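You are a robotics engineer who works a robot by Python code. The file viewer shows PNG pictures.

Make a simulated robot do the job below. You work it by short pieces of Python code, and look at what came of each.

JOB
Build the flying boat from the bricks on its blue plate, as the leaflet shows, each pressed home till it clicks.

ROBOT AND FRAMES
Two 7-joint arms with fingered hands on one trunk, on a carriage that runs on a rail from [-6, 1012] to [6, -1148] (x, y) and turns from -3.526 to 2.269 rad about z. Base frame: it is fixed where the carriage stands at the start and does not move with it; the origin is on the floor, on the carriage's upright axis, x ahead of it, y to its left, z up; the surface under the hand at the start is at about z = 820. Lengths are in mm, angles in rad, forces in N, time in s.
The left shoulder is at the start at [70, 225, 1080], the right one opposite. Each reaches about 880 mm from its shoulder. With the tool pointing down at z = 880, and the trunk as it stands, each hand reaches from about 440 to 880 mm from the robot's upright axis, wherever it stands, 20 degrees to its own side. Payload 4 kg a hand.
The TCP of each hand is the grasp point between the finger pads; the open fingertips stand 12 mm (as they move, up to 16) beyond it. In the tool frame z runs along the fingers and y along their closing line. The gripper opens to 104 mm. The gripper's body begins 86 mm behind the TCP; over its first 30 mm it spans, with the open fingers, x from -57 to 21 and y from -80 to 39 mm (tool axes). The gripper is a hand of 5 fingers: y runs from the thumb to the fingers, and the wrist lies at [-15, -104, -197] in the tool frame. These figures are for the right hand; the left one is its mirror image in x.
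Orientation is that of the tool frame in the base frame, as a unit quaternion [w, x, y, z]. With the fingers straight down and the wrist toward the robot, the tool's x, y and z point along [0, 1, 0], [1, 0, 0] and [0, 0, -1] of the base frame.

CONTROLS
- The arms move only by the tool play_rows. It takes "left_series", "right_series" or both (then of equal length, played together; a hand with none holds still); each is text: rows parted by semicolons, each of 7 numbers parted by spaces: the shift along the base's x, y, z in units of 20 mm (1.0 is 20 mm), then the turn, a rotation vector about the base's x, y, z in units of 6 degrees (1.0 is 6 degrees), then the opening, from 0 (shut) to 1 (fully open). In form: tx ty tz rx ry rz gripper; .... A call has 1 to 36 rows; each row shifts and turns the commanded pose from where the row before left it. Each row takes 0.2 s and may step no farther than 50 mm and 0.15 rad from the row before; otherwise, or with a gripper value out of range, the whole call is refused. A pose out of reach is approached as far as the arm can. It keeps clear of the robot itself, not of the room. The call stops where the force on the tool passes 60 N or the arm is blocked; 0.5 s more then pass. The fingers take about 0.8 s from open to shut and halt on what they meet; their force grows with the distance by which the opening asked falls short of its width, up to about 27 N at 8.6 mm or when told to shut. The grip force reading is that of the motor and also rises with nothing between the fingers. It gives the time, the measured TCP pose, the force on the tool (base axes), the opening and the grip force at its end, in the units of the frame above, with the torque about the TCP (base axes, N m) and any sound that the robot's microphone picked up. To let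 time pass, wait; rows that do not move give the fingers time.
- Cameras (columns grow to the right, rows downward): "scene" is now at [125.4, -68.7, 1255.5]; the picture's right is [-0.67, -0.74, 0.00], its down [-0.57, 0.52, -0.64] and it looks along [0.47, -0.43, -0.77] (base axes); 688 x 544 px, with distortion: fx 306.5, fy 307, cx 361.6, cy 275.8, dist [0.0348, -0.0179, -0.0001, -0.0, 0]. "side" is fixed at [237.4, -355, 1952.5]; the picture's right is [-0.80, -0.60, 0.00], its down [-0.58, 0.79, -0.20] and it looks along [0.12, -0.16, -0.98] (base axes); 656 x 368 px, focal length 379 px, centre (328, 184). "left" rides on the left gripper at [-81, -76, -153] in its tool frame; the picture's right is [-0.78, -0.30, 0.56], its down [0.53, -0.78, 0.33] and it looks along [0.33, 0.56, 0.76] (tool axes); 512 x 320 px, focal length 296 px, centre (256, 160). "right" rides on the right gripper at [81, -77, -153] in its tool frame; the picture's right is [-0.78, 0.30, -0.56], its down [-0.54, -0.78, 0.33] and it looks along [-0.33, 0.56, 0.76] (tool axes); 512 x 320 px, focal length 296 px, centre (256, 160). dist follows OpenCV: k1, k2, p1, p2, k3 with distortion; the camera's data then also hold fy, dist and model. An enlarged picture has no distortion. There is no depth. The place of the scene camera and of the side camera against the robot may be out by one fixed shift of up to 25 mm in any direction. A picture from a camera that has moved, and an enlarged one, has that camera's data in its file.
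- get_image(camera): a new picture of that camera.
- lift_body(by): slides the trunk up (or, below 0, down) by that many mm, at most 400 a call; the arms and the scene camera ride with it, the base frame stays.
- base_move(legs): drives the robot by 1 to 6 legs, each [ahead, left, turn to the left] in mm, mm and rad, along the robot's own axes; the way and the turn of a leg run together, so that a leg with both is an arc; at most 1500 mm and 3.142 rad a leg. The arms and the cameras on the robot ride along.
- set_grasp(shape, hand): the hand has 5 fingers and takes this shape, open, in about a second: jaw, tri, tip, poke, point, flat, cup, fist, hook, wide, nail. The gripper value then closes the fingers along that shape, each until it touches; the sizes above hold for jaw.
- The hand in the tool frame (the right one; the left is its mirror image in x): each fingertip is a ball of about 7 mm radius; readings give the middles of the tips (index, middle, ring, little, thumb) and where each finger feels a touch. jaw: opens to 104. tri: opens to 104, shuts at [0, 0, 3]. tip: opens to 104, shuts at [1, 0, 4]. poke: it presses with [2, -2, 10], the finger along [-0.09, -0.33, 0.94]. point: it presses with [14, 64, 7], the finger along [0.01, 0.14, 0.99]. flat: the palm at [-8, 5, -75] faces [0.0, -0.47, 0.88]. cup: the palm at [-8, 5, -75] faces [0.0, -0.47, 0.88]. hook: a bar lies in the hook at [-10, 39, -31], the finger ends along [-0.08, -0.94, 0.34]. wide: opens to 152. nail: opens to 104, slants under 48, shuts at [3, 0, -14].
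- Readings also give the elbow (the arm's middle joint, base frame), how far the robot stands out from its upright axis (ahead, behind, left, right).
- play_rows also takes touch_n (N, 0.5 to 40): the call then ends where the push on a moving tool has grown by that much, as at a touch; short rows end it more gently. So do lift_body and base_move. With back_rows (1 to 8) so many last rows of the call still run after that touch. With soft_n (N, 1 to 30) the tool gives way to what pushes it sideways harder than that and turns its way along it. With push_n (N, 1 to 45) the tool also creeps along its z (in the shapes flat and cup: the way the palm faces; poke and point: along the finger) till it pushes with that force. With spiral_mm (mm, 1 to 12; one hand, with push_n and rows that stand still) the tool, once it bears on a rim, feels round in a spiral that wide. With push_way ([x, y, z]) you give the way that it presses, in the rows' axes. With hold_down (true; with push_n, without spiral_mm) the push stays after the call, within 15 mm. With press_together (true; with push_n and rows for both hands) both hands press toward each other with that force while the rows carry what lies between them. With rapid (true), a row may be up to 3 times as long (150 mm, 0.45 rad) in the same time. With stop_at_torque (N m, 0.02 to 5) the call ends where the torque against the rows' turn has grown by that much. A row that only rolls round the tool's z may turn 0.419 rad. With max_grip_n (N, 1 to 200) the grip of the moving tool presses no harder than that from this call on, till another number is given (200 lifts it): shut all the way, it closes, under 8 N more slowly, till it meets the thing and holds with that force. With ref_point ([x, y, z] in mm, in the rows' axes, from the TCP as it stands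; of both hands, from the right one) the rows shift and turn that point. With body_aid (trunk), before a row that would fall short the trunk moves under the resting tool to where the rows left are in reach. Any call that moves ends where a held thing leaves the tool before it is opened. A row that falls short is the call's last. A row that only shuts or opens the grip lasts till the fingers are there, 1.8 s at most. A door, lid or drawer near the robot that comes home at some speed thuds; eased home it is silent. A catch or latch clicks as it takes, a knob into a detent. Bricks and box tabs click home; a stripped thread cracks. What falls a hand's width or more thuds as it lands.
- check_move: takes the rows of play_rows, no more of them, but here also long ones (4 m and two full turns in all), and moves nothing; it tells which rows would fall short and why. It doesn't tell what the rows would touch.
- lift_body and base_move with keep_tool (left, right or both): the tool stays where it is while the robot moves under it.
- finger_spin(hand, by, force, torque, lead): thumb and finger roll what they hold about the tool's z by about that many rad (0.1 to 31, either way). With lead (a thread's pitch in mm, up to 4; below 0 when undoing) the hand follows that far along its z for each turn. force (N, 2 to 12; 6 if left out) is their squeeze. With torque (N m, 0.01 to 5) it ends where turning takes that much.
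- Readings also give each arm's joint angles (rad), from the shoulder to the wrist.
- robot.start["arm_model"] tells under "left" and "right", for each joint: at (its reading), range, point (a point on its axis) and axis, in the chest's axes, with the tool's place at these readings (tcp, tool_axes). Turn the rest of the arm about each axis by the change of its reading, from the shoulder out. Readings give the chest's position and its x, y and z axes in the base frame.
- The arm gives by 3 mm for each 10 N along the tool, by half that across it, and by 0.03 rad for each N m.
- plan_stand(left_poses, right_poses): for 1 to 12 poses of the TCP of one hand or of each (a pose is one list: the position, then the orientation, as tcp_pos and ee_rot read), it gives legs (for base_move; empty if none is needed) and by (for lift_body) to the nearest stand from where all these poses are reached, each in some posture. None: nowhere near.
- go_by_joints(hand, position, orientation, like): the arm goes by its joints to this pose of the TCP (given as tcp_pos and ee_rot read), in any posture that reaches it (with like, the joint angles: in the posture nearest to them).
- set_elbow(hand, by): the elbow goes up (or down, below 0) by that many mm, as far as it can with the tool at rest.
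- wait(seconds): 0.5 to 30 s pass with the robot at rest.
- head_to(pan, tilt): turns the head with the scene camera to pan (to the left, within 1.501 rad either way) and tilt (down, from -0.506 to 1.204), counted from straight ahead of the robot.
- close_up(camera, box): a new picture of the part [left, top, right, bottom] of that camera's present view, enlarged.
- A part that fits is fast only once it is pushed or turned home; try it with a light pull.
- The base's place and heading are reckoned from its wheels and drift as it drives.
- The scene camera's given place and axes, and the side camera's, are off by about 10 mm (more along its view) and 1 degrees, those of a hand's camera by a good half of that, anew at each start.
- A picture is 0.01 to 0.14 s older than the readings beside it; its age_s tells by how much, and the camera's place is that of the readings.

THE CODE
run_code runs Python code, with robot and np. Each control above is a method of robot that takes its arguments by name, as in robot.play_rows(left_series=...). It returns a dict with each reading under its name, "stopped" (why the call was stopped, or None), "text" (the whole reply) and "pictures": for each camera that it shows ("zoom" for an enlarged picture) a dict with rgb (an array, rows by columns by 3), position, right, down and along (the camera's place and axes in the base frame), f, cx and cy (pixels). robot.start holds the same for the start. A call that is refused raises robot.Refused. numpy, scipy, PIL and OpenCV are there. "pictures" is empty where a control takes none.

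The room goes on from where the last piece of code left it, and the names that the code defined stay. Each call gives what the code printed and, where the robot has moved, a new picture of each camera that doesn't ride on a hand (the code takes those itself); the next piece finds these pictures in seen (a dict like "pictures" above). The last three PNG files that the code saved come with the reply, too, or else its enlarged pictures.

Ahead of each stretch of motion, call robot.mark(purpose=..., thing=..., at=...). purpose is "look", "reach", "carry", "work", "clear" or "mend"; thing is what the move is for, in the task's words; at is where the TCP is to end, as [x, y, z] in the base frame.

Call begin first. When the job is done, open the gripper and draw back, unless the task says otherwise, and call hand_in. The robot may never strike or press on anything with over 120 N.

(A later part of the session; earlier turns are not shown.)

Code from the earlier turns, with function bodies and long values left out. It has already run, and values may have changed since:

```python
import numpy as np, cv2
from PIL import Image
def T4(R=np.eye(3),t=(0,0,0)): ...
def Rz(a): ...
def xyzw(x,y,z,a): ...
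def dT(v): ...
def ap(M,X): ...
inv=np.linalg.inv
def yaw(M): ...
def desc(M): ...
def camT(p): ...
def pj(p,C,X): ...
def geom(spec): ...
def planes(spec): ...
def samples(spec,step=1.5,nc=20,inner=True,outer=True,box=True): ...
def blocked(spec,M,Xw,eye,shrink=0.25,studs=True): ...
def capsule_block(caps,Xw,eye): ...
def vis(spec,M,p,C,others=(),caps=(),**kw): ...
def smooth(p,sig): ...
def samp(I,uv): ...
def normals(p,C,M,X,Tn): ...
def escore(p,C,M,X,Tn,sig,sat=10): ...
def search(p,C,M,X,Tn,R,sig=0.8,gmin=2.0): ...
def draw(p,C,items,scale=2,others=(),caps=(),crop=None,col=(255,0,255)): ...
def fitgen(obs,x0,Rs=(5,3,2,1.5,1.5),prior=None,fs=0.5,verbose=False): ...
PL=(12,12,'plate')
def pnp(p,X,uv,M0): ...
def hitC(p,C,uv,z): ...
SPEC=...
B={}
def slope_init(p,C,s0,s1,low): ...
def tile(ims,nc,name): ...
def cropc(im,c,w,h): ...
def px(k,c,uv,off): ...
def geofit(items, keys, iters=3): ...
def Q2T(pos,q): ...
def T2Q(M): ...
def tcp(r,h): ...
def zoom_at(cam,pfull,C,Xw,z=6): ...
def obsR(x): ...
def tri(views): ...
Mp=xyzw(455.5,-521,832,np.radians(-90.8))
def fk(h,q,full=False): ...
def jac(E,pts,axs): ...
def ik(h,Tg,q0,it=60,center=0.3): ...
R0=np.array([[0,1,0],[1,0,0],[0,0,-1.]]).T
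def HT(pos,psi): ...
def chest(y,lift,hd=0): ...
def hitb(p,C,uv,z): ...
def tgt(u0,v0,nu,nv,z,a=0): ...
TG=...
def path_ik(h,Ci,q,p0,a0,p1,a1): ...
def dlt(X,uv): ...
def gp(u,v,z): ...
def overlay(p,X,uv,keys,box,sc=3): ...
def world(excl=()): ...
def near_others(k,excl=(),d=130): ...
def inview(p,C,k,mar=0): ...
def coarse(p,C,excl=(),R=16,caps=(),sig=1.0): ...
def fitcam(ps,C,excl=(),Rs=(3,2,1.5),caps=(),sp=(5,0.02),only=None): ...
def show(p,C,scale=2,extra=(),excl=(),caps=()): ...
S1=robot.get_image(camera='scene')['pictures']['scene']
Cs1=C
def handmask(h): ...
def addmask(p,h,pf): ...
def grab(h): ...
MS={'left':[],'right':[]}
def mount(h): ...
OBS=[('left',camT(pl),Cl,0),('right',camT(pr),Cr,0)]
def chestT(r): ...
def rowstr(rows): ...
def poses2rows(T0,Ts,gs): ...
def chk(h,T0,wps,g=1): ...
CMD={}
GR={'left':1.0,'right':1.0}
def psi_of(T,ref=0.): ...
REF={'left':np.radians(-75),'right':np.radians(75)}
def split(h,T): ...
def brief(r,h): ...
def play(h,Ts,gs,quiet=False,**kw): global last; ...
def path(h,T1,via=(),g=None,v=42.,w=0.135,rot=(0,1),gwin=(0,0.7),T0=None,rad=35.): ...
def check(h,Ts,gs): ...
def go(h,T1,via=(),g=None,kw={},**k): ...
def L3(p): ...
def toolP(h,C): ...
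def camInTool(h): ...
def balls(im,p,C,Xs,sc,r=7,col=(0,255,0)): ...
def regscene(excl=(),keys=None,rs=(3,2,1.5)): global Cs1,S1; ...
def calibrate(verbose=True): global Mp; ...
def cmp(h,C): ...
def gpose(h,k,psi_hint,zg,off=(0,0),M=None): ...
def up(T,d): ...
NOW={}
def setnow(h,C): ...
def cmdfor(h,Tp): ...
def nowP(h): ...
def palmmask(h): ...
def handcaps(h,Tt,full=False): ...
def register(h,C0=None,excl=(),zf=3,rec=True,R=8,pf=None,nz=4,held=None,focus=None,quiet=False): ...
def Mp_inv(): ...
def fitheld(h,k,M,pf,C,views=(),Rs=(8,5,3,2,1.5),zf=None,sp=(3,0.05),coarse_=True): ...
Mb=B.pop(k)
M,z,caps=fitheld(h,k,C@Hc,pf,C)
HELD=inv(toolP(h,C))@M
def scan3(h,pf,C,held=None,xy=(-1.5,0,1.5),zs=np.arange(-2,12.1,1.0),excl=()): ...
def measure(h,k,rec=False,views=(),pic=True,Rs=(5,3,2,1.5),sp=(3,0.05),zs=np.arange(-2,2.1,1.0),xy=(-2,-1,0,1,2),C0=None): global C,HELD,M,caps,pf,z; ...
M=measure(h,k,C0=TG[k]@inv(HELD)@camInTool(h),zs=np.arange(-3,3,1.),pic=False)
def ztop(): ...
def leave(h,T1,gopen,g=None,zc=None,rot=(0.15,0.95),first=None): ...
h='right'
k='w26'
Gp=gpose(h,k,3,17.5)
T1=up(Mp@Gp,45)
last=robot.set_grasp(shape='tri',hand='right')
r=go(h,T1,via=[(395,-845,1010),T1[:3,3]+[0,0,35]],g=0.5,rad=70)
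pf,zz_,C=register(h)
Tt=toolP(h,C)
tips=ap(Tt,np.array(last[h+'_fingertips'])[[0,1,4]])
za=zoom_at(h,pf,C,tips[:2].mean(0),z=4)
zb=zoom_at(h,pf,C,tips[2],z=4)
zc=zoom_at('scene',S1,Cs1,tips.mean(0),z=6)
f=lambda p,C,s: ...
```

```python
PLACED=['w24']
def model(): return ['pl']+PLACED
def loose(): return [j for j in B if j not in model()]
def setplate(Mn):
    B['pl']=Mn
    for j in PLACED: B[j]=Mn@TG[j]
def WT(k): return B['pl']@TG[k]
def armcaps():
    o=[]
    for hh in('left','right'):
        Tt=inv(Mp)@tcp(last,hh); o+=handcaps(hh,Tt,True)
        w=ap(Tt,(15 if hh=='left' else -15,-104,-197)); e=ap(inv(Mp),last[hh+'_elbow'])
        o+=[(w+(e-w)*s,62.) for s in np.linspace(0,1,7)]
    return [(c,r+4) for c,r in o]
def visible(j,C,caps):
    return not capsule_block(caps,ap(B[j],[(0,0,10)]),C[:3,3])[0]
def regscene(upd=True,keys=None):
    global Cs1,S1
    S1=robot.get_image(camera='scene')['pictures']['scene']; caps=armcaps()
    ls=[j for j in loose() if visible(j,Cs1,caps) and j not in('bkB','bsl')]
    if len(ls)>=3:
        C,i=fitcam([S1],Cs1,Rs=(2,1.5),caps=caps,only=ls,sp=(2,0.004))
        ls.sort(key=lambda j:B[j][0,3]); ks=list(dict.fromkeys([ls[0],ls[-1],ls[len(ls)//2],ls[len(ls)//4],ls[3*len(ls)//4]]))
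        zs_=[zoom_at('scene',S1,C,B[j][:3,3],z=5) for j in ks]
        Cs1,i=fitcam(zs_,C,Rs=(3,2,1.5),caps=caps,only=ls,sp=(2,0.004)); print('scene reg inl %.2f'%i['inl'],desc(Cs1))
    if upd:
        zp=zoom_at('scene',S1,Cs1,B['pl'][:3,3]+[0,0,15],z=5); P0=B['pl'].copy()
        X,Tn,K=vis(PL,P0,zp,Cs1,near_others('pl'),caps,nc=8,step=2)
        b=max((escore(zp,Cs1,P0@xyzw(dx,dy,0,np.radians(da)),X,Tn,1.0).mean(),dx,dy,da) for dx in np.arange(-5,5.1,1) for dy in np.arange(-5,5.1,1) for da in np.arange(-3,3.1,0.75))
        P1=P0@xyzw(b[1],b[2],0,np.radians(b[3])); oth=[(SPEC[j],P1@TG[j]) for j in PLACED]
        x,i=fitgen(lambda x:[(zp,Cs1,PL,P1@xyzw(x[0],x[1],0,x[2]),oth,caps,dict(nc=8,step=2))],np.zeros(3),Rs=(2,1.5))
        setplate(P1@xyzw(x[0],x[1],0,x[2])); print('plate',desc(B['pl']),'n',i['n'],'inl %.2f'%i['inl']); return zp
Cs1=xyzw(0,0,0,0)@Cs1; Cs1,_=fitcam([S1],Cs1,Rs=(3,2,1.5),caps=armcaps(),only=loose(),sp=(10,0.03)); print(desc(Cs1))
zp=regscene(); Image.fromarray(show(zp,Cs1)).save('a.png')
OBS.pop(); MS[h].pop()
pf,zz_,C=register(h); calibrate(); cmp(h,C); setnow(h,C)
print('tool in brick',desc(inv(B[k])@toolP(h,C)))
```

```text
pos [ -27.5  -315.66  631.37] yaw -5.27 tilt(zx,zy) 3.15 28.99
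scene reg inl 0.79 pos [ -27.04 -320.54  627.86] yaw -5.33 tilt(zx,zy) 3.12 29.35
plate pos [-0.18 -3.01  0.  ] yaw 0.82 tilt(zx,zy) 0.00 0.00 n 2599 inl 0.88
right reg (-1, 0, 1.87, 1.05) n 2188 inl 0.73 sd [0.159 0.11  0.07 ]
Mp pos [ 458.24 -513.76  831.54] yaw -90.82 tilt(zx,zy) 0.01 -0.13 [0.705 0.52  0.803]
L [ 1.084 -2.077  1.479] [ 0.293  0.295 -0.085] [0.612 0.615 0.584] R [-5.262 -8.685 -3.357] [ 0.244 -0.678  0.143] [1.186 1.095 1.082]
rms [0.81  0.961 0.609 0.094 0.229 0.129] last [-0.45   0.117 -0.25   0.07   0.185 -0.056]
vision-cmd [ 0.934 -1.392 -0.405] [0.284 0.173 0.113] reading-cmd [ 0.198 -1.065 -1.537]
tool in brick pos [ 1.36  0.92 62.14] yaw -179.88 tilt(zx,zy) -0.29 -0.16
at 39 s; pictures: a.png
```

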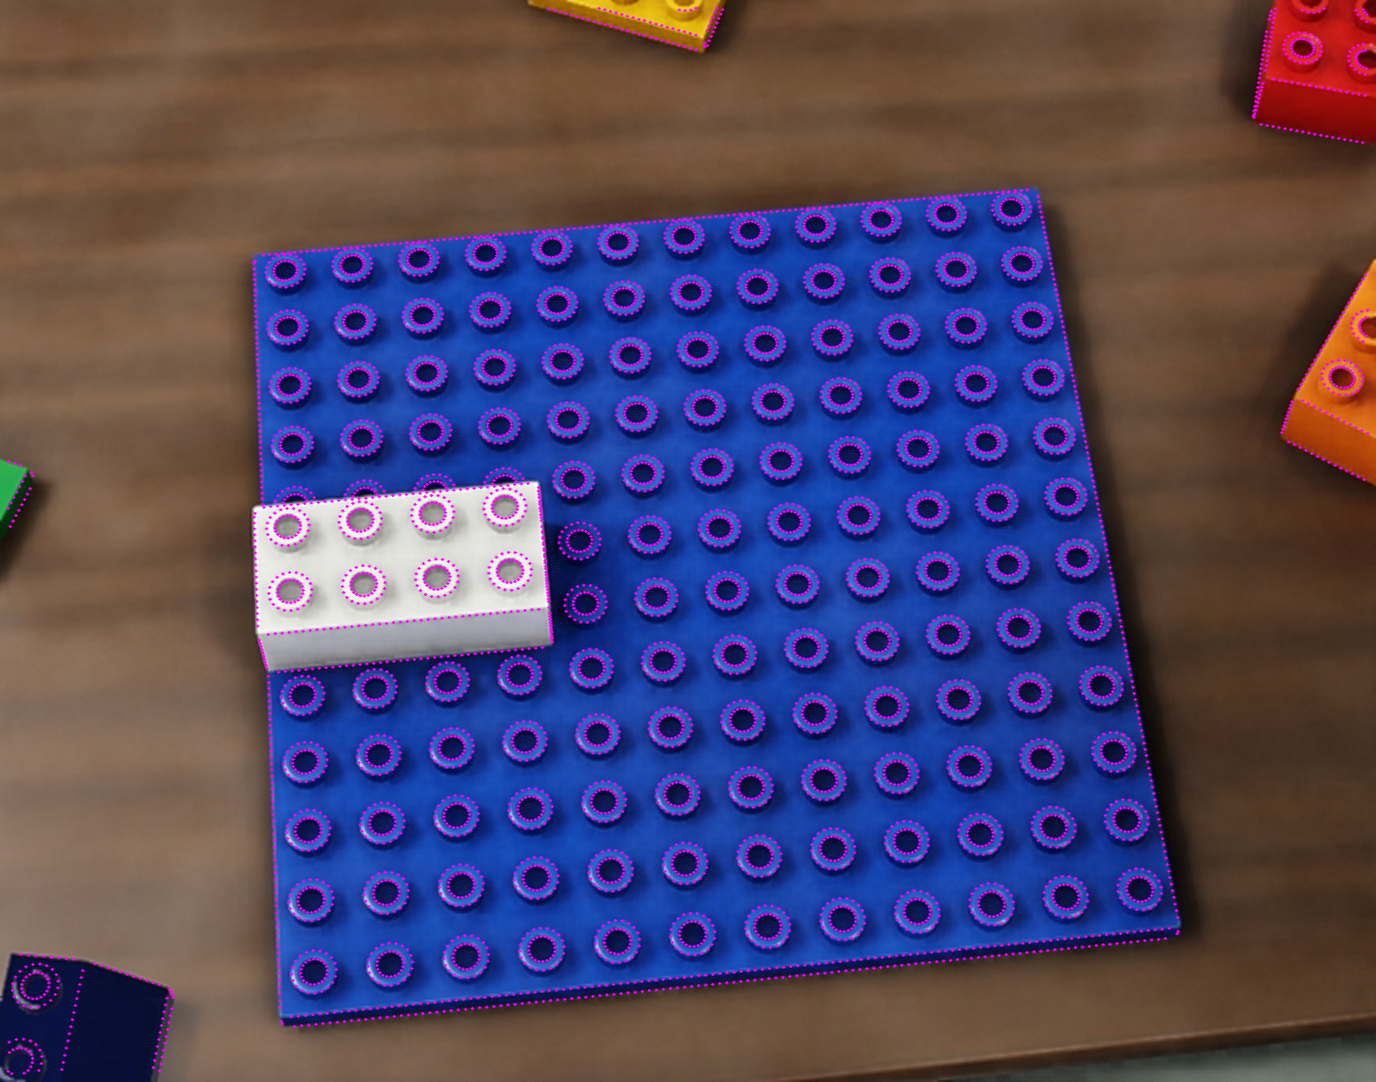

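```python
def pick(h,k,Gp,gpre,**kw):
    global HELD,Mb
    T1=cmdfor(h,Gp); Ts,gs=path(h,T1,g=gpre,gwin=(0.3,1))
    r=play(h,Ts+[T1,T1],gs+[gpre-0.1,0.0],**kw); print(np.array(r[h+'_fingertips'])[[0,1,4]].tolist())
    HELD=inv(Gp)@B[k]; Mb=B.pop(k); return r
def carry(h,k,dz=12,off=(0,0),zc=None,via=(),rot=(0.1,0.9),name=None,psi=None):
    global HELD
    Tp=WT(k)@inv(HELD)
    if psi is not None and SPEC[k][2]!='slope':
        js=range(4) if SPEC[k][0]==SPEC[k][1] else (0,2)
        j=min(js,key=lambda j:abs(psi_of(Mp@WT(k)@inv(HELD@xyzw(0,0,0,j*np.pi/2)),np.radians(psi))-np.radians(psi))); HELD=HELD@xyzw(0,0,0,j*np.pi/2); Tp=WT(k)@inv(HELD)
    robot.mark(purpose='carry',thing=name or NAME[k],at=L3((Mp@Tp)[:3,3]))
    Tp=Tp.copy(); Tp[:3,3]+=[off[0],off[1],dz]; T1=Mp@Tp; p0=CMD[h][:3,3]; zc=zc or max(ztop()+18+22,T1[2,3]+25)
    print('psi',np.degrees(psi_of(CMD[h],REF[h])),'->',np.degrees(psi_of(T1,REF[h])))
    r=go(h,T1,via=[[p0[0],p0[1],zc]]+list(via)+[[T1[0,3],T1[1,3],zc]],rot=rot,rad=28); print(np.array(r[h+'_fingertips'])[[0,1,4]].tolist()); return r
def measure(h,k,rec=False,views=(),pic='a.png',Rs=(5,3,2,1.5),sp=(3,0.05),zs=np.arange(-2,2.1,1.0),xy=(-2,-1,0,1,2),C0=None):
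    global HELD,pf,C,M,z,caps
    if C0 is None: C0=(nowP(h) if h in NOW else inv(Mp)@CMD[h])@camInTool(h)
    Hc=inv(camInTool(h))@HELD; pf=grab(h); ex=tuple(loose())
    C0,b=scan3(h,pf,C0,(k,Hc),xy=xy,zs=zs,excl=ex); print('scan',b,end=' ')
    pf,zz_,C=register(h,C0=C0,held=(k,Hc),R=0,rec=rec,pf=pf,excl=ex)
    oth=[(SPEC[j],B[j]) for j in PLACED]
    M,z,caps=fitheld(h,k,C@Hc,pf,C,views=views,Rs=Rs,sp=sp,oth=oth)
    old=HELD; HELD=inv(toolP(h,C))@M; setnow(h,C)
    print('  vs target',desc(inv(B['pl'])@M@inv(T4(TG[k][:3,:3])) @T4() if 0 else rel(k,M)),'| moved in hand',desc(inv(old)@HELD))
    if pic: Image.fromarray(draw(z,C,[(SPEC[k],M)]+[(s,Mm) for j,s,Mm in world() if inview(z,C,j)],caps=caps)).save(pic)
    return M
def rel(k,M):
    A=inv(B['pl'])@M; return T4(A[:3,:3]@TG[k][:3,:3].T,A[:3,3]-TG[k][:3,3])
def fitheld(h,k,M,pf,C,views=(),Rs=(8,5,3,2,1.5),zf=None,sp=(3,0.05),coarse_=True,oth=()):
    caps=handcaps(h,toolP(h,C),False); sp_=SPEC[k]
    a,b,hh,_,_=geom(sp_); c=ap(M,(0,0,hh*.7)); zf=zf or (3.5 if a<30 else 2.6 if a<40 else 2.2)
    if coarse_:
        X,Tn,K=vis(sp_,M,pf,C,oth,caps,step=1.5,nc=12); Tt=toolP(h,C)
        def mv(dx,dy,dz,da): return Tt@dT([dx,dy,dz,0,0,np.radians(da)])@inv(Tt)@M
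        bb=max((escore(pf,C,mv(dx,dy,dz,da),X,Tn,0.8).mean()-0.004*(dx*dx+dy*dy+dz*dz+da*da/4),dx,dy,dz,da) for dx in(-1.5,0,1.5) for dy in np.arange(-3,3.1,1) for dz in(-4,-3,-2,-1,0,1) for da in(-3,0,3)); M=mv(*bb[1:])
        x,i=fitgen(lambda x:[(pf,C,sp_,M@dT(x),oth,caps,dict(step=1.5,nc=12))],np.zeros(6),Rs=(2.5,2,1.5),prior=lambda x:np.r_[x[:3]/1.5,x[3:]/0.05]); M=M@dT(x)
    z=addmask(zoom_at(h,pf,C,c,z=zf),h,pf)
    vs=[(z,C,caps,oth)]+list(views)
    x,i=fitgen(lambda x:[(p,Cc,sp_,M@dT(x),o,cp,dict(step=0.8,nc=24)) for p,Cc,cp,o in vs],np.zeros(6),Rs=Rs,prior=lambda x:np.r_[x[:3]/sp[0],x[3:]/sp[1]])
    print('held fit n',i['n'],'inl %.2f'%i['inl'],'med %.2f'%i['med'],'sd',i['sd'][:3],np.degrees(i['sd'][3:])); return M@dT(x),z,caps
def at(k,dz,off=(0,0)):
    T=WT(k).copy(); T[:3,3]+=B['pl'][:3,:3]@np.array([off[0],off[1],dz]); return T@inv(HELD)
NAME=dict(w24='white 2x4 brick',w26='white 2x6 brick',wsl='white slope brick',orA='orange 2x3 brick',orB='orange 2x3 brick',grA='grey 2x2 brick',grB='grey 2x2 brick',r23='red 2x3 brick',r22='red 2x2 brick',bsl='blue slope brick',y26='yellow 2x6 plate',yA='yellow 3x6 plate',yB='yellow 3x6 plate',rt='red tile',gt='green tile',rp='red 2x3 plate',rsl='red slope brick',bkA='black 2x2 brick',bkB='black 2x2 brick')
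Gp=gpose(h,k,3,17.5); r=pick(h,k,Gp,0.42)
NOW.pop(h); r=carry(h,k,dz=10,off=(5,0),psi=0)
M=measure(h,k,rec=True); calibrate(); cmp(h,C)
```

```text
t 41.5 stop: None | pos [382.4, -713.2, 849.6] psi 2.6 F [0.6, -1.1, -0.1] M [-0.01, 0.0, -0.01] w 29.0 gf 27.0 q [0.76, 1.24, -1.61, 2.28, 0.09, -1.02, 1.5]
    left_mean force : [0.17, -0.31, 0.1]
    right_mean force : [0.38, 0.38, -0.15]
    right_touch : [[10.0, 16.7, 4.7], [-8.9, 17.2, 3.3], None, None, [-0.4, -13.5, 1.6]]
    right joints allow a turn about the tool's z of : [1.745, -0.698]
[[9.1, 22.4, 4.4], [-8.7, 21.7, 2.8], [-0.3, -19.2, 1.8]]
psi 2.527353440401801 -> 0.003303131090868383
t 44.0 stop: None | pos [453.2, -533.7, 867.2] psi 0.2 F [0.1, -0.4, -0.1] M [0.03, 0.0, 0.0] w 25.3 gf 27.4 q [0.9, 0.61, -1.56, 2.05, 0.26, -1.45, 1.53]
    right_touch : [[9.1, 16.5, 4.6], [-8.7, 16.7, 3.8], None, None, [1.4, -14.1, 2.4]]
    right joints allow a turn about the tool's z of : [1.571, -1.222]
[[8.5, 22.0, 4.7], [-9.1, 20.5, 3.9], [1.0, -19.0, 2.3]]
scan [ 1.76 -1.   -1.    0.  ] right reg None n 2494 inl 0.70 sd [0.133 0.095 0.04 ]
held fit n 692 inl 0.88 med 0.21 sd [0.1   0.117 0.157] [0.179 0.147 0.09 ]
  vs target pos [ 4.49  1.14 10.25] yaw 0.11 tilt(zx,zy) 0.30 0.55 | moved in hand pos [ 0.37  2.23 -0.57] yaw -0.36 tilt(zx,zy) 0.49 0.63
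Mp pos [ 458.22 -513.73  831.52] yaw -90.83 tilt(zx,zy) 0.01 -0.13 [0.698 0.518 0.804]
L [ 1.092 -2.064  1.467] [ 0.295  0.293 -0.078] [0.612 0.607 0.584] R [-5.654 -8.248 -3.227] [ 0.312 -0.61   0.052] [1.051 0.95  0.978]
rms [0.776 0.931 0.599 0.115 0.224 0.162] last [ 0.322 -0.315 -0.353 -0.2   -0.13   0.33 ]
vision-cmd [-0.977  1.025  1.062] [-0.095 -0.029  0.377] reading-cmd [-1.967  0.915  2.008]
at 44 s; pictures: scene, side, a.png
```

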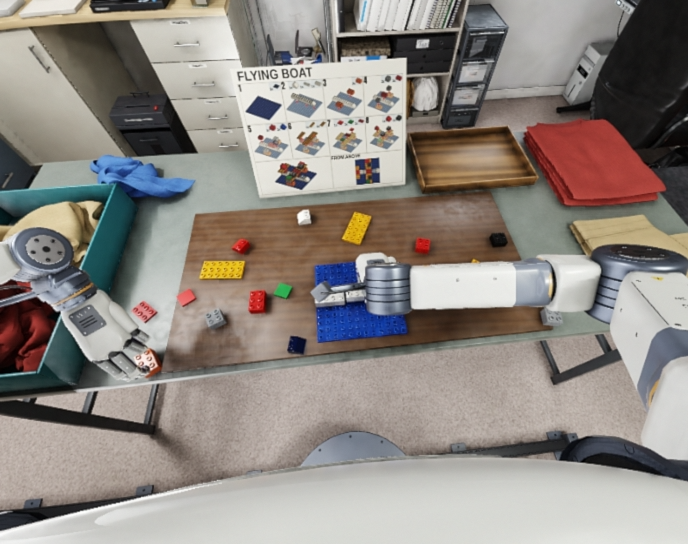

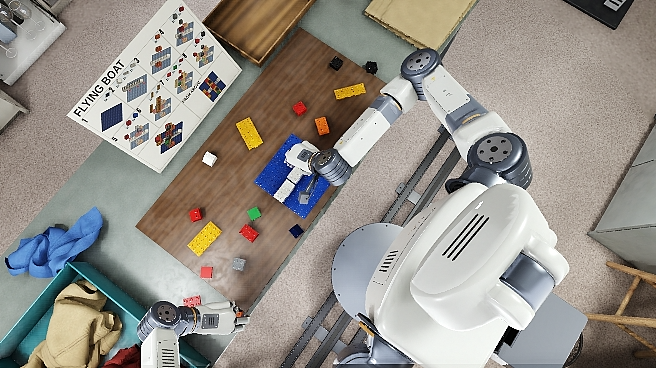

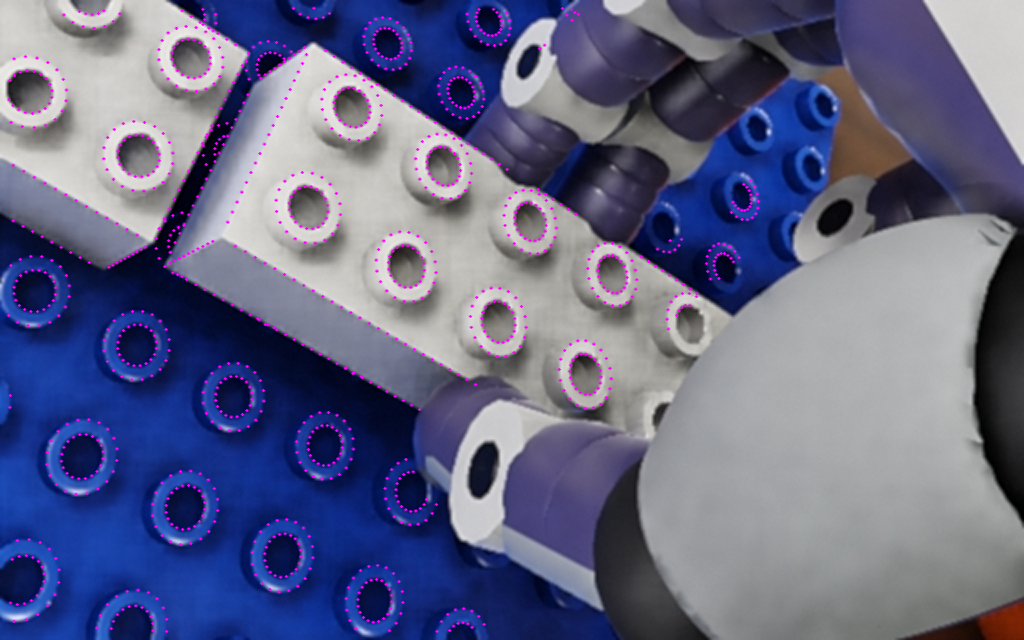

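```python
r=go(h,cmdfor(h,at(k,6.0,(0.4,0))),v=6)
M=measure(h,k)
```

```text
t 44.6 stop: None | pos [453.4, -528.7, 862.8] psi 0.0 F [-0.5, -0.1, -0.1] M [-0.01, -0.02, -0.04] w 25.3 gf 27.0 q [0.89, 0.6, -1.56, 2.04, 0.24, -1.46, 1.54]
    right_touch : [[9.0, 17.1, 4.0], [-9.9, 16.7, 4.0], None, None, [0.3, -14.4, 2.0]]
    right joints allow a turn about the tool's z of : [1.571, -1.222]
scan [1.78 1.   2.   0.  ] right reg None n 2663 inl 0.68 sd [0.126 0.097 0.034]
held fit n 647 inl 0.88 med 0.22 sd [0.161 0.126 0.179] [0.177 0.2   0.104]
  vs target pos [1.15 1.04 6.29] yaw -0.38 tilt(zx,zy) 0.20 0.29 | moved in hand pos [ 0.13 -0.05 -0.29] yaw 0.07 tilt(zx,zy) -0.10 -0.00
at 45 s; pictures: scene, side, a.png
```

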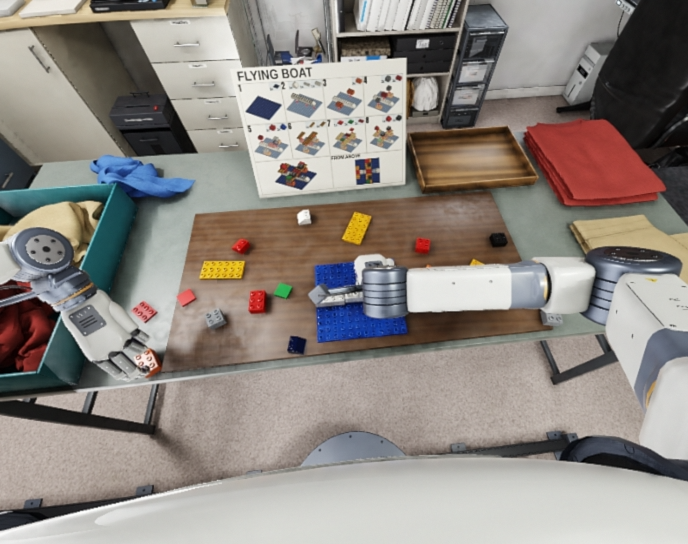

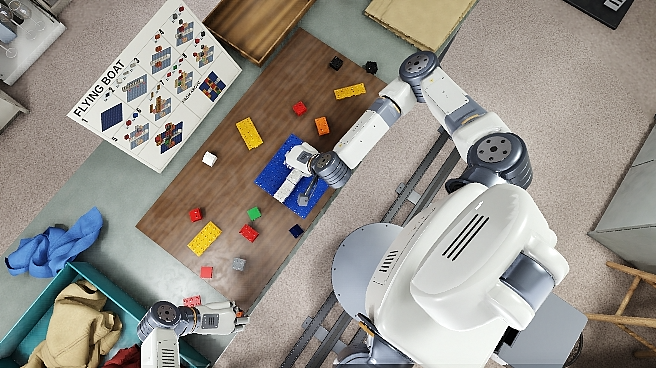

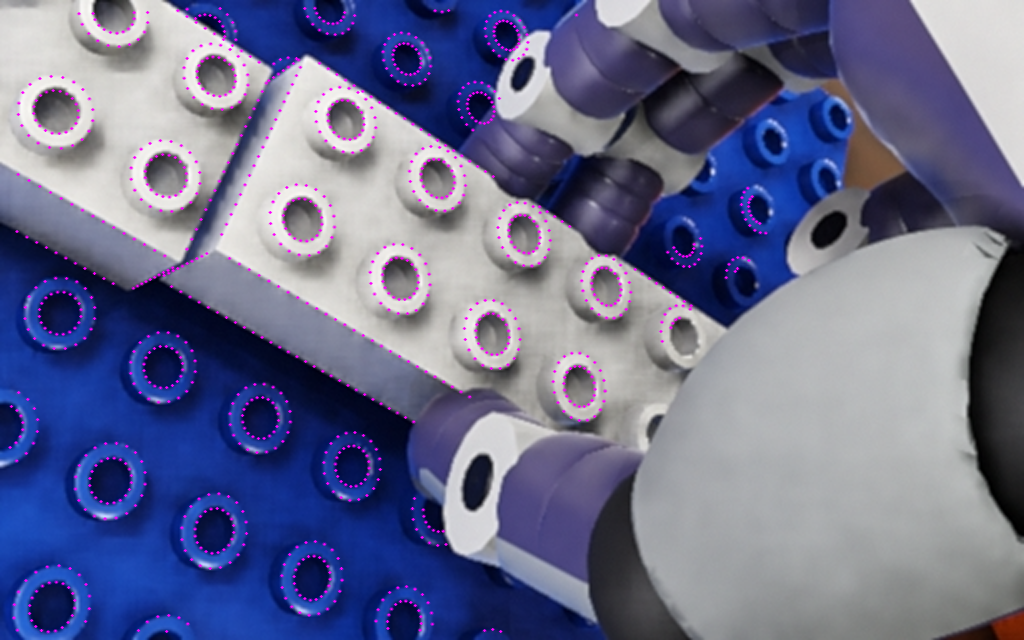

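```python
robot.mark(purpose='work',thing=NAME[k],at=L3((Mp@at(k,0))[:3,3]))
Ts=[cmdfor(h,at(k,d,(0.1,0))) for d in(5.6,5.0,4,2.5,1,-0.5,-2,-3.5,-3.5,-3.5)]
r=play(h,Ts,[0]*len(Ts)); print(np.array(r[h+'_fingertips'])[[0,1,4]].tolist())
M=measure(h,k,C0=at(k,0)@camInTool(h),zs=np.arange(-1,6,1.))
```

```text
t 46.7 stop: None | pos [452.0, -528.1, 858.6] psi 0.5 F [-1.6, -2.4, 14.2] M [-0.01, -0.02, -0.05] w 25.6 gf 26.8 q [0.87, 0.6, -1.57, 2.04, 0.21, -1.44, 1.54]
    left_mean force : [0.03, -0.14, 0.46]
    right_mean force : [-1.52, -2.3, 14.25]
    right_touch : [[9.2, 17.5, 3.8], [-9.2, 16.6, 3.5], None, None, [1.3, -14.1, 1.8]]
    right joints allow a turn about the tool's z of : [1.571, -1.222]
[[8.5, 22.0, 4.7], [-8.8, 20.3, 3.4], [1.0, -19.0, 2.3]]
scan [1.81 0.   0.   3.  ] right reg None n 2548 inl 0.67 sd [0.128 0.097 0.034]
held fit n 635 inl 0.90 med 0.22 sd [0.168 0.125 0.18 ] [0.175 0.207 0.105]
  vs target pos [-0.1   0.12  3.26] yaw 0.08 tilt(zx,zy) -0.13 -0.20 | moved in hand pos [ 0.39 -0.08  0.85] yaw -0.09 tilt(zx,zy) -0.45 0.38
at 47 s; pictures: scene, side, a.png
```

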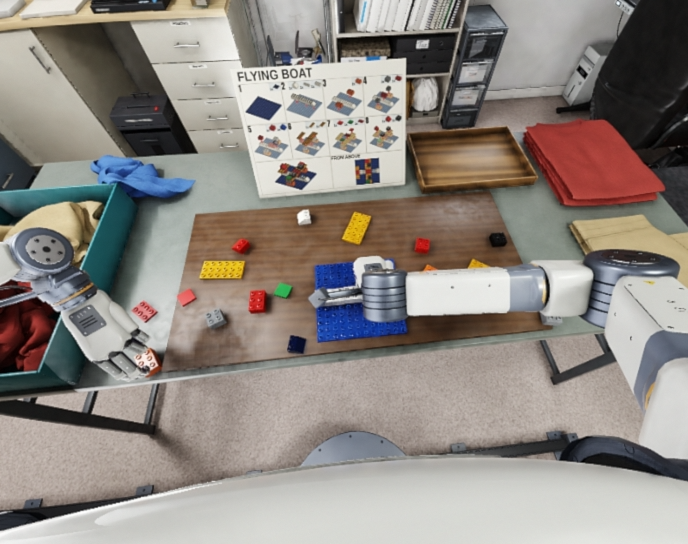

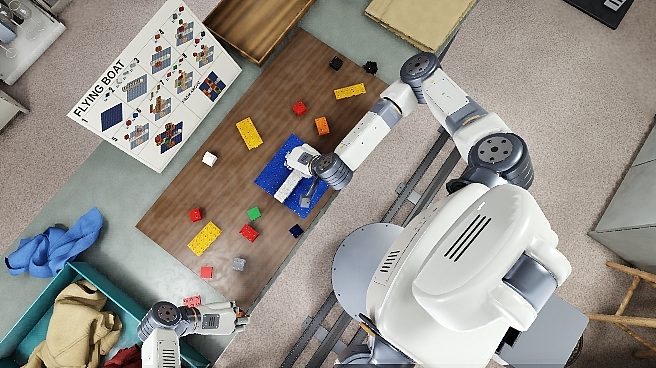

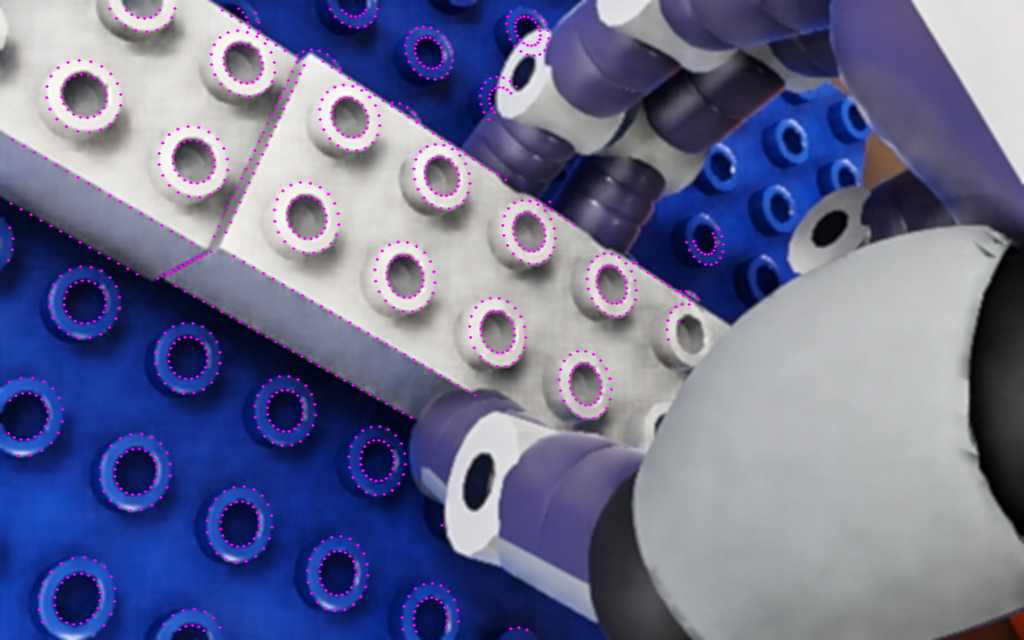

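```python
T0=CMD[h].copy(); Ts=[up(T0,-d) for d in(1.5,3,4.5,6,6,6)]
r=play(h,Ts,[0]*len(Ts)); print(np.array(r[h+'_fingertips'])[[0,1,4]].tolist())
M=measure(h,k,C0=at(k,0)@camInTool(h),zs=np.arange(-4,5,1.))
```

```text
t 48.0 stop: None | pos [451.7, -528.4, 857.4] psi 0.5 F [-2.3, -2.7, 24.5] M [-0.02, 0.04, -0.01] w 25.9 gf 26.5 q [0.87, 0.6, -1.57, 2.03, 0.2, -1.44, 1.54]
    left_mean force : [0.21, -0.1, 0.08]
    right_mean force : [-2.34, -2.58, 23.79]
    right_touch : [[9.3, 16.7, 3.2], [-8.3, 16.4, 2.4], None, None, [0.9, -15.2, 1.6]]
    right joints allow a turn about the tool's z of : [1.571, -1.222]
[[8.5, 22.0, 4.7], [-8.8, 20.3, 3.4], [1.0, -19.0, 2.3]]
scan [1.84 0.   0.   3.  ] right reg None n 2520 inl 0.67 sd [0.126 0.097 0.034]
held fit n 634 inl 0.90 med 0.21 sd [0.167 0.121 0.175] [0.166 0.214 0.108]
  vs target pos [-0.11  0.1   3.05] yaw 0.06 tilt(zx,zy) -0.24 -0.44 | moved in hand pos [ 0.18 -0.42  0.88] yaw -0.04 tilt(zx,zy) -0.29 0.04
at 48 s; pictures: scene, side, a.png
```

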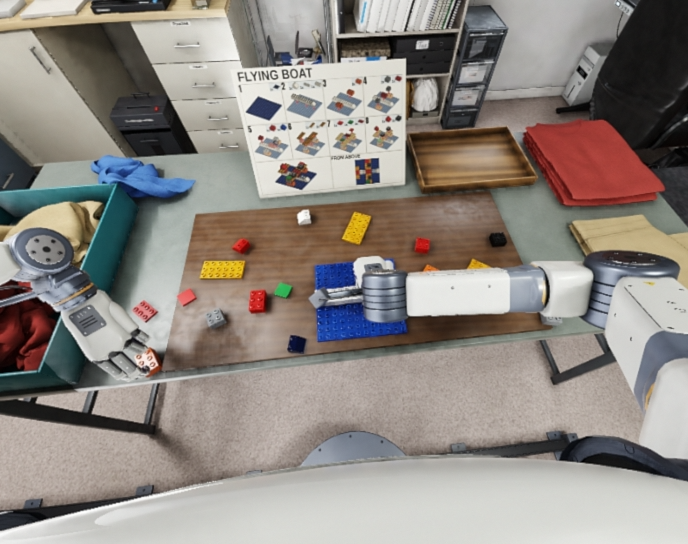

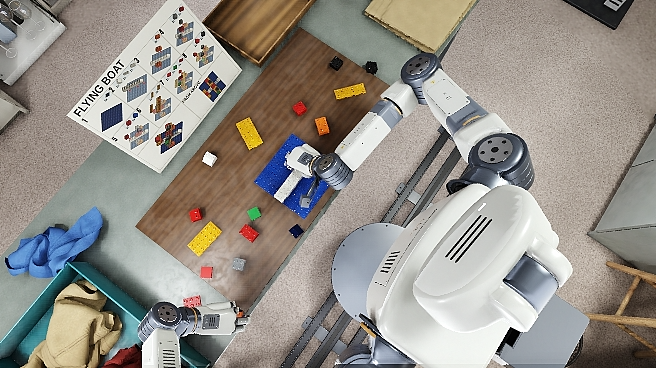

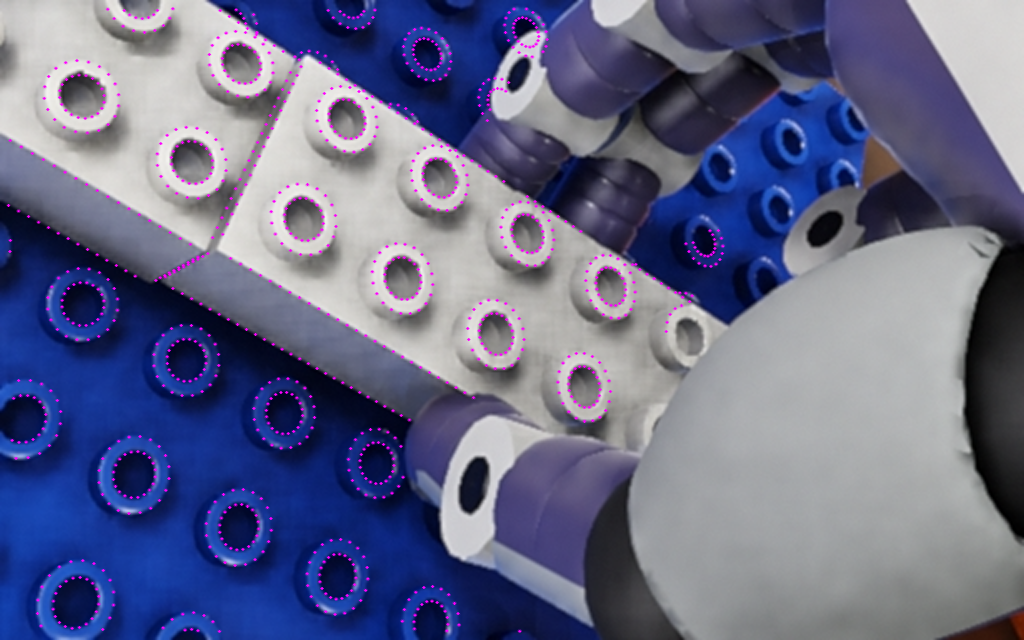

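```python
T0=CMD[h].copy(); T0[:2,3]+=[-0.6,-0.6]; Ts=[up(T0,-d) for d in(1.5,3,4.5,6,6,6)]
r=play(h,Ts,[0]*len(Ts)); print(np.array(r[h+'_fingertips'])[[0,1,4]].tolist())
M=measure(h,k,C0=at(k,0)@camInTool(h),zs=np.arange(-5,5,1.))
```

```text
t 49.3 stop: None | pos [453.3, -529.0, 854.3] psi 0.5 F [-2.1, -1.7, 27.7] M [0.03, 0.08, 0.0] w 26.4 gf 27.5 q [0.86, 0.6, -1.57, 2.02, 0.2, -1.42, 1.54]
    left_mean force : [-0.01, 0.16, -0.03]
    right_mean force : [-2.3, -1.88, 27.52]
    right_touch : [[9.0, 17.0, 3.4], [-8.7, 15.9, 3.3], None, None, [-0.1, -15.7, 2.7]]
    right joints allow a turn about the tool's z of : [0.873, -1.222]
    heard : click
[[8.8, 21.4, 3.0], [-8.8, 20.3, 3.4], [1.0, -19.0, 2.3]]
scan [1.87 0.   0.   0.  ] right reg None n 2452 inl 0.66 sd [0.119 0.095 0.033]
held fit n 626 inl 0.87 med 0.22 sd [0.175 0.128 0.187] [0.169 0.22  0.11 ]
  vs target pos [-0.06  0.2   0.01] yaw 0.10 tilt(zx,zy) 0.01 -0.42 | moved in hand pos [ 0.02 -0.23  0.41] yaw 0.02 tilt(zx,zy) 0.14 0.10
at 49 s; pictures: scene, side, a.png
```

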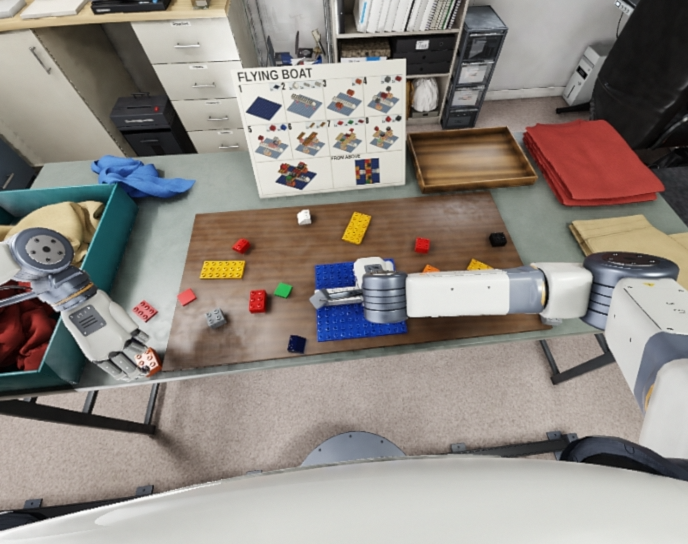

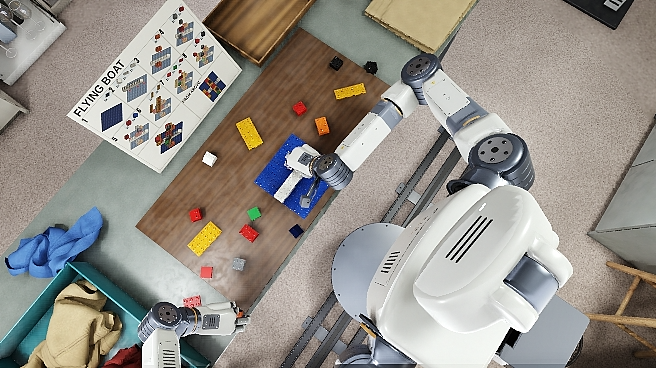

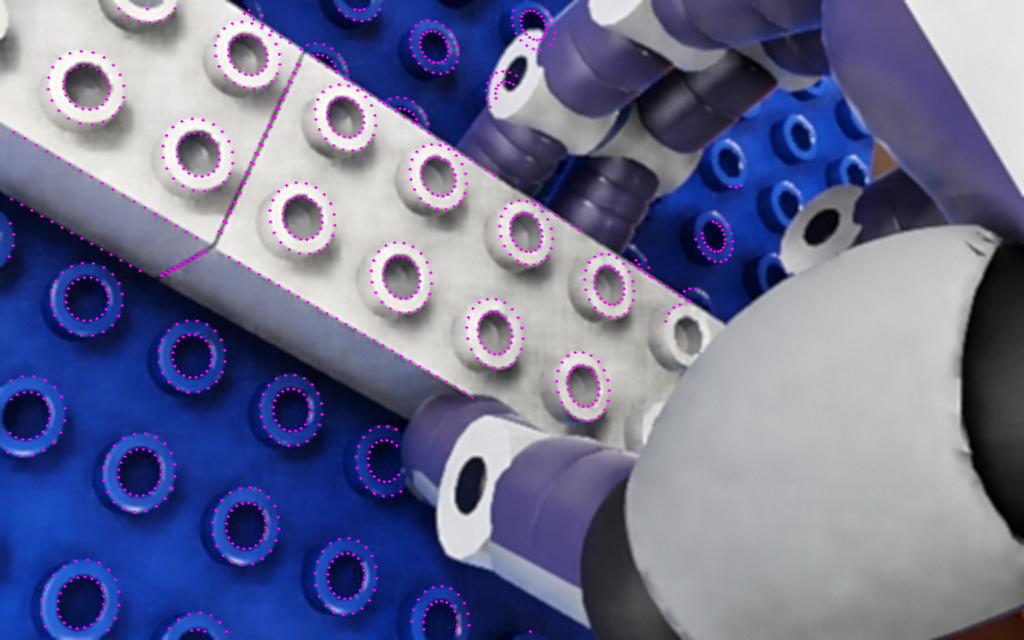

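```python
def gpose(h,k,psi_hint,zg,off=(0,0),M=None,ty=-1.8):
    M=B[k] if M is None else M
    c=[M@T4(Rz(j*np.pi/2)@R0,(off[0],off[1],zg))@T4(t=(0,ty,0)) for j in range(4)]
    return min(c,key=lambda T:abs(psi_of(Mp@T,np.radians(psi_hint))-np.radians(psi_hint)))
def done(k): B[k]=WT(k); PLACED.append(k)
def unl(h):
    F=np.array(last.get(h+'_mean force',last[h+'_force'])); return max(0,F[2]-2.5)*0.47
done(k)
k='wsl'; Gp=gpose(h,k,7,16.7,off=(-2,0)); T1=up(Mp@Gp,40); Tp=Mp@WT(k)@inv(inv(Gp)@B[k]); print(np.degrees(psi_of(T1)),np.degrees(psi_of(Tp,REF[h])),Tp[:3,3])
def chkseq(h,Ts):
    r=robot.check_move(**{h+'_series':rowstr(poses2rows(CMD[h],Ts,[0.5]*len(Ts)))}); print(r['text'].split('\n')[0])
def lerpT(h,Ta,Tb,s):
    a0,t0=split(h,Ta); a1,t1=split(h,Tb); return HT(Ta[:3,3]*(1-s)+Tb[:3,3]*s,a0*(1-s)+a1*s)
chkseq(h,[up(CMD[h],60),T1,Mp@Gp,up(T1,15)]+[lerpT(h,up(T1,15),up(Tp,50),s) for s in(.25,.5,.75,1)]+[Tp,up(Tp,-10)])
robot.mark(purpose='reach',thing=NAME[k],at=L3((Mp@Gp)[:3,3]))
r=leave(h,T1,0.48,g=0.5,first=unl(h))
zp=regscene()
pf,zz_,C=register(h); calibrate(); cmp(h,C); setnow(h,C)
print('tool in brick',desc(inv(B[k])@toolP(h,C)))
Image.fromarray(show(pf,C,caps=handcaps(h,toolP(h,C)))).save('a.png')
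```

```text
6.925262083363631 179.9957094078811 [ 457.014 -591.568  854.241]
every row is in reach
t 53.4 stop: None | pos [703.9, -395.6, 888.3] psi 6.8 F [0.8, 1.3, -0.5] M [0.0, -0.01, -0.01] w 51.0 gf 0.0 q [1.17, -0.03, -1.46, 0.83, 0.66, -0.96, 0.98]
    right joints allow a turn about the tool's z of : [0.524, -0.873]
scene reg inl 0.72 pos [ -27.51 -320.73  629.66] yaw -5.34 tilt(zx,zy) 3.17 29.36
plate pos [ 0.26 -4.76  0.  ] yaw 0.68 tilt(zx,zy) 0.00 0.00 n 2387 inl 0.83
right reg (-2, 2, 1.83, 0.84) n 278 inl 0.91 sd [1.492 0.971 0.388]
Mp pos [ 458.36 -513.79  831.5 ] yaw -90.80 tilt(zx,zy) -0.01 -0.14 [0.67  0.511 0.802]
L [ 1.148 -2.142  1.489] [ 0.283  0.274 -0.096] [0.609 0.588 0.584] R [-5.249 -8.448 -2.845] [ 0.347 -0.722  0.102] [0.924 0.87  0.886]
rms [0.757 0.895 0.641 0.111 0.243 0.171] last [ 0.212  0.704 -0.858 -0.03   0.347 -0.222]
vision-cmd [ 1.968 -0.33  -0.084] [ 0.357  0.001 -0.163] reading-cmd [ 2.046  0.208 -0.176]
tool in brick pos [-2.52 -0.05 56.57] yaw -0.19 tilt(zx,zy) 0.35 -0.03
at 53 s; pictures: scene, side, a.png
```

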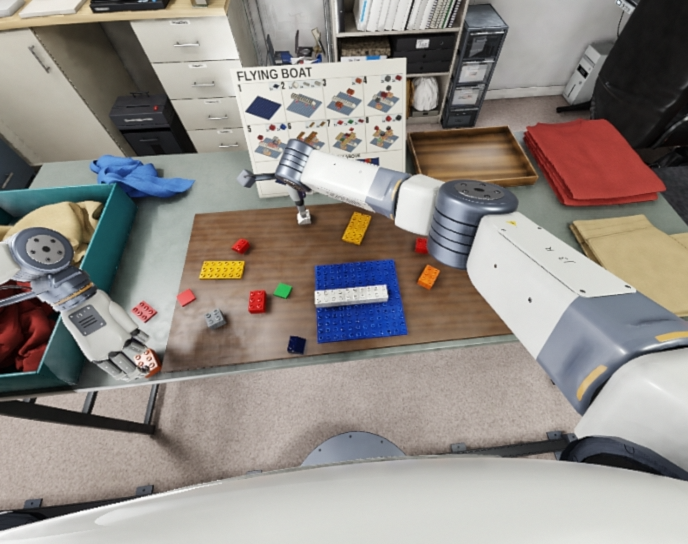

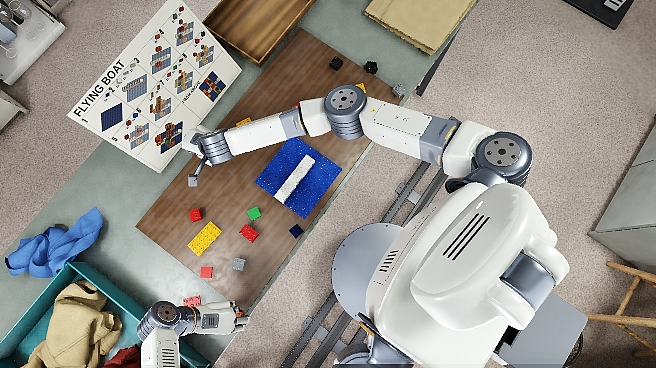

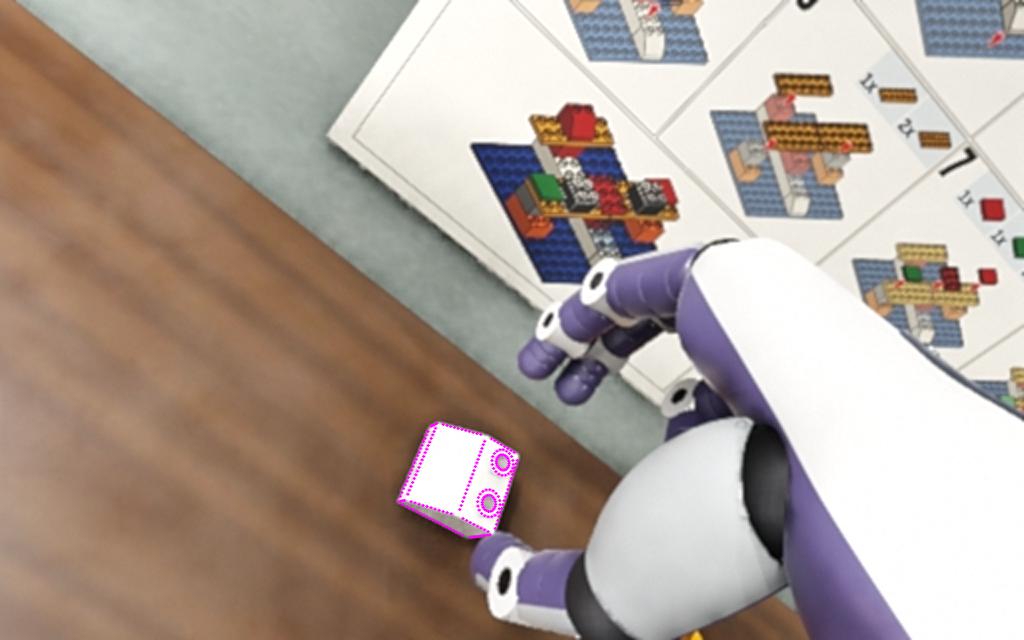

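```python
r=pick(h,k,Gp,0.42)
NOW.pop(h); r=carry(h,k,dz=9,off=(5,0),rot=(0.12,0.88))
M=measure(h,k,rec=True); calibrate(); cmp(h,C)
```

```text
t 55.9 stop: None | pos [699.1, -394.5, 849.0] psi 7.1 F [-0.1, 0.2, -0.1] M [-0.01, -0.03, -0.02] w 25.8 gf 27.0 q [1.11, -0.08, -1.47, 0.72, 0.62, -0.88, 0.96]
    left_mean force : [0.15, 0.1, 0.02]
    right_mean force : [0.02, 0.07, -0.06]
    right_touch : [[7.8, 16.6, 3.8], [-9.5, 16.4, 3.6], None, None, [0.3, -14.3, 2.3]]
    right joints allow a turn about the tool's z of : [0.524, -0.524]
[[8.5, 21.1, 3.5], [-8.6, 20.8, 4.1], [-0.3, -19.4, 2.2]]
psi 7.115101842791758 -> 179.87497376735158
t 61.7 stop: None | pos [455.2, -595.5, 863.2] psi 180.1 F [-0.3, 1.0, -0.2] M [-0.02, 0.01, 0.0] w 25.2 gf 26.9 q [1.13, 0.46, -1.54, 1.34, 1.72, -1.72, -2.25]
    right_touch : [[8.3, 17.4, 4.4], [-9.3, 17.0, 2.6], None, None, [0.3, -13.5, 2.2]]
    right joints allow a turn about the tool's z of : [4.014, -1.222]
[[8.5, 21.1, 3.5], [-8.6, 20.8, 4.1], [-0.3, -19.4, 2.2]]
scan [ 1.64 -1.    2.    0.  ] right reg None n 771 inl 0.82 sd [0.496 0.395 0.156]
held fit n 300 inl 0.79 med 0.27 sd [0.131 0.167 0.25 ] [0.281 0.268 0.213]
  vs target pos [1.15 1.57 8.86] yaw -0.31 tilt(zx,zy) 2.25 -1.44 | moved in hand pos [-2.77 -0.61 -0.01] yaw -0.47 tilt(zx,zy) 2.02 -1.51
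Mp pos [ 457.7  -513.51  831.45] yaw -90.88 tilt(zx,zy) -0.01 -0.15 [0.42  0.389 0.797]
L [ 1.183 -1.808  1.322] [ 0.324  0.294 -0.036] [0.598 0.54  0.571] R [-5.916 -7.99  -3.433] [ 0.317 -0.677  0.192] [0.761 0.685 0.778]
rms [0.758 0.875 0.682 0.107 0.235 0.17 ] last [ 0.463 -0.346  0.554 -0.026 -0.077 -0.119]
vision-cmd [ 0.525  1.655 -0.143] [0.247 0.03  0.188] reading-cmd [0.052 1.563 0.011]
at 62 s; pictures: scene, side, a.png
```

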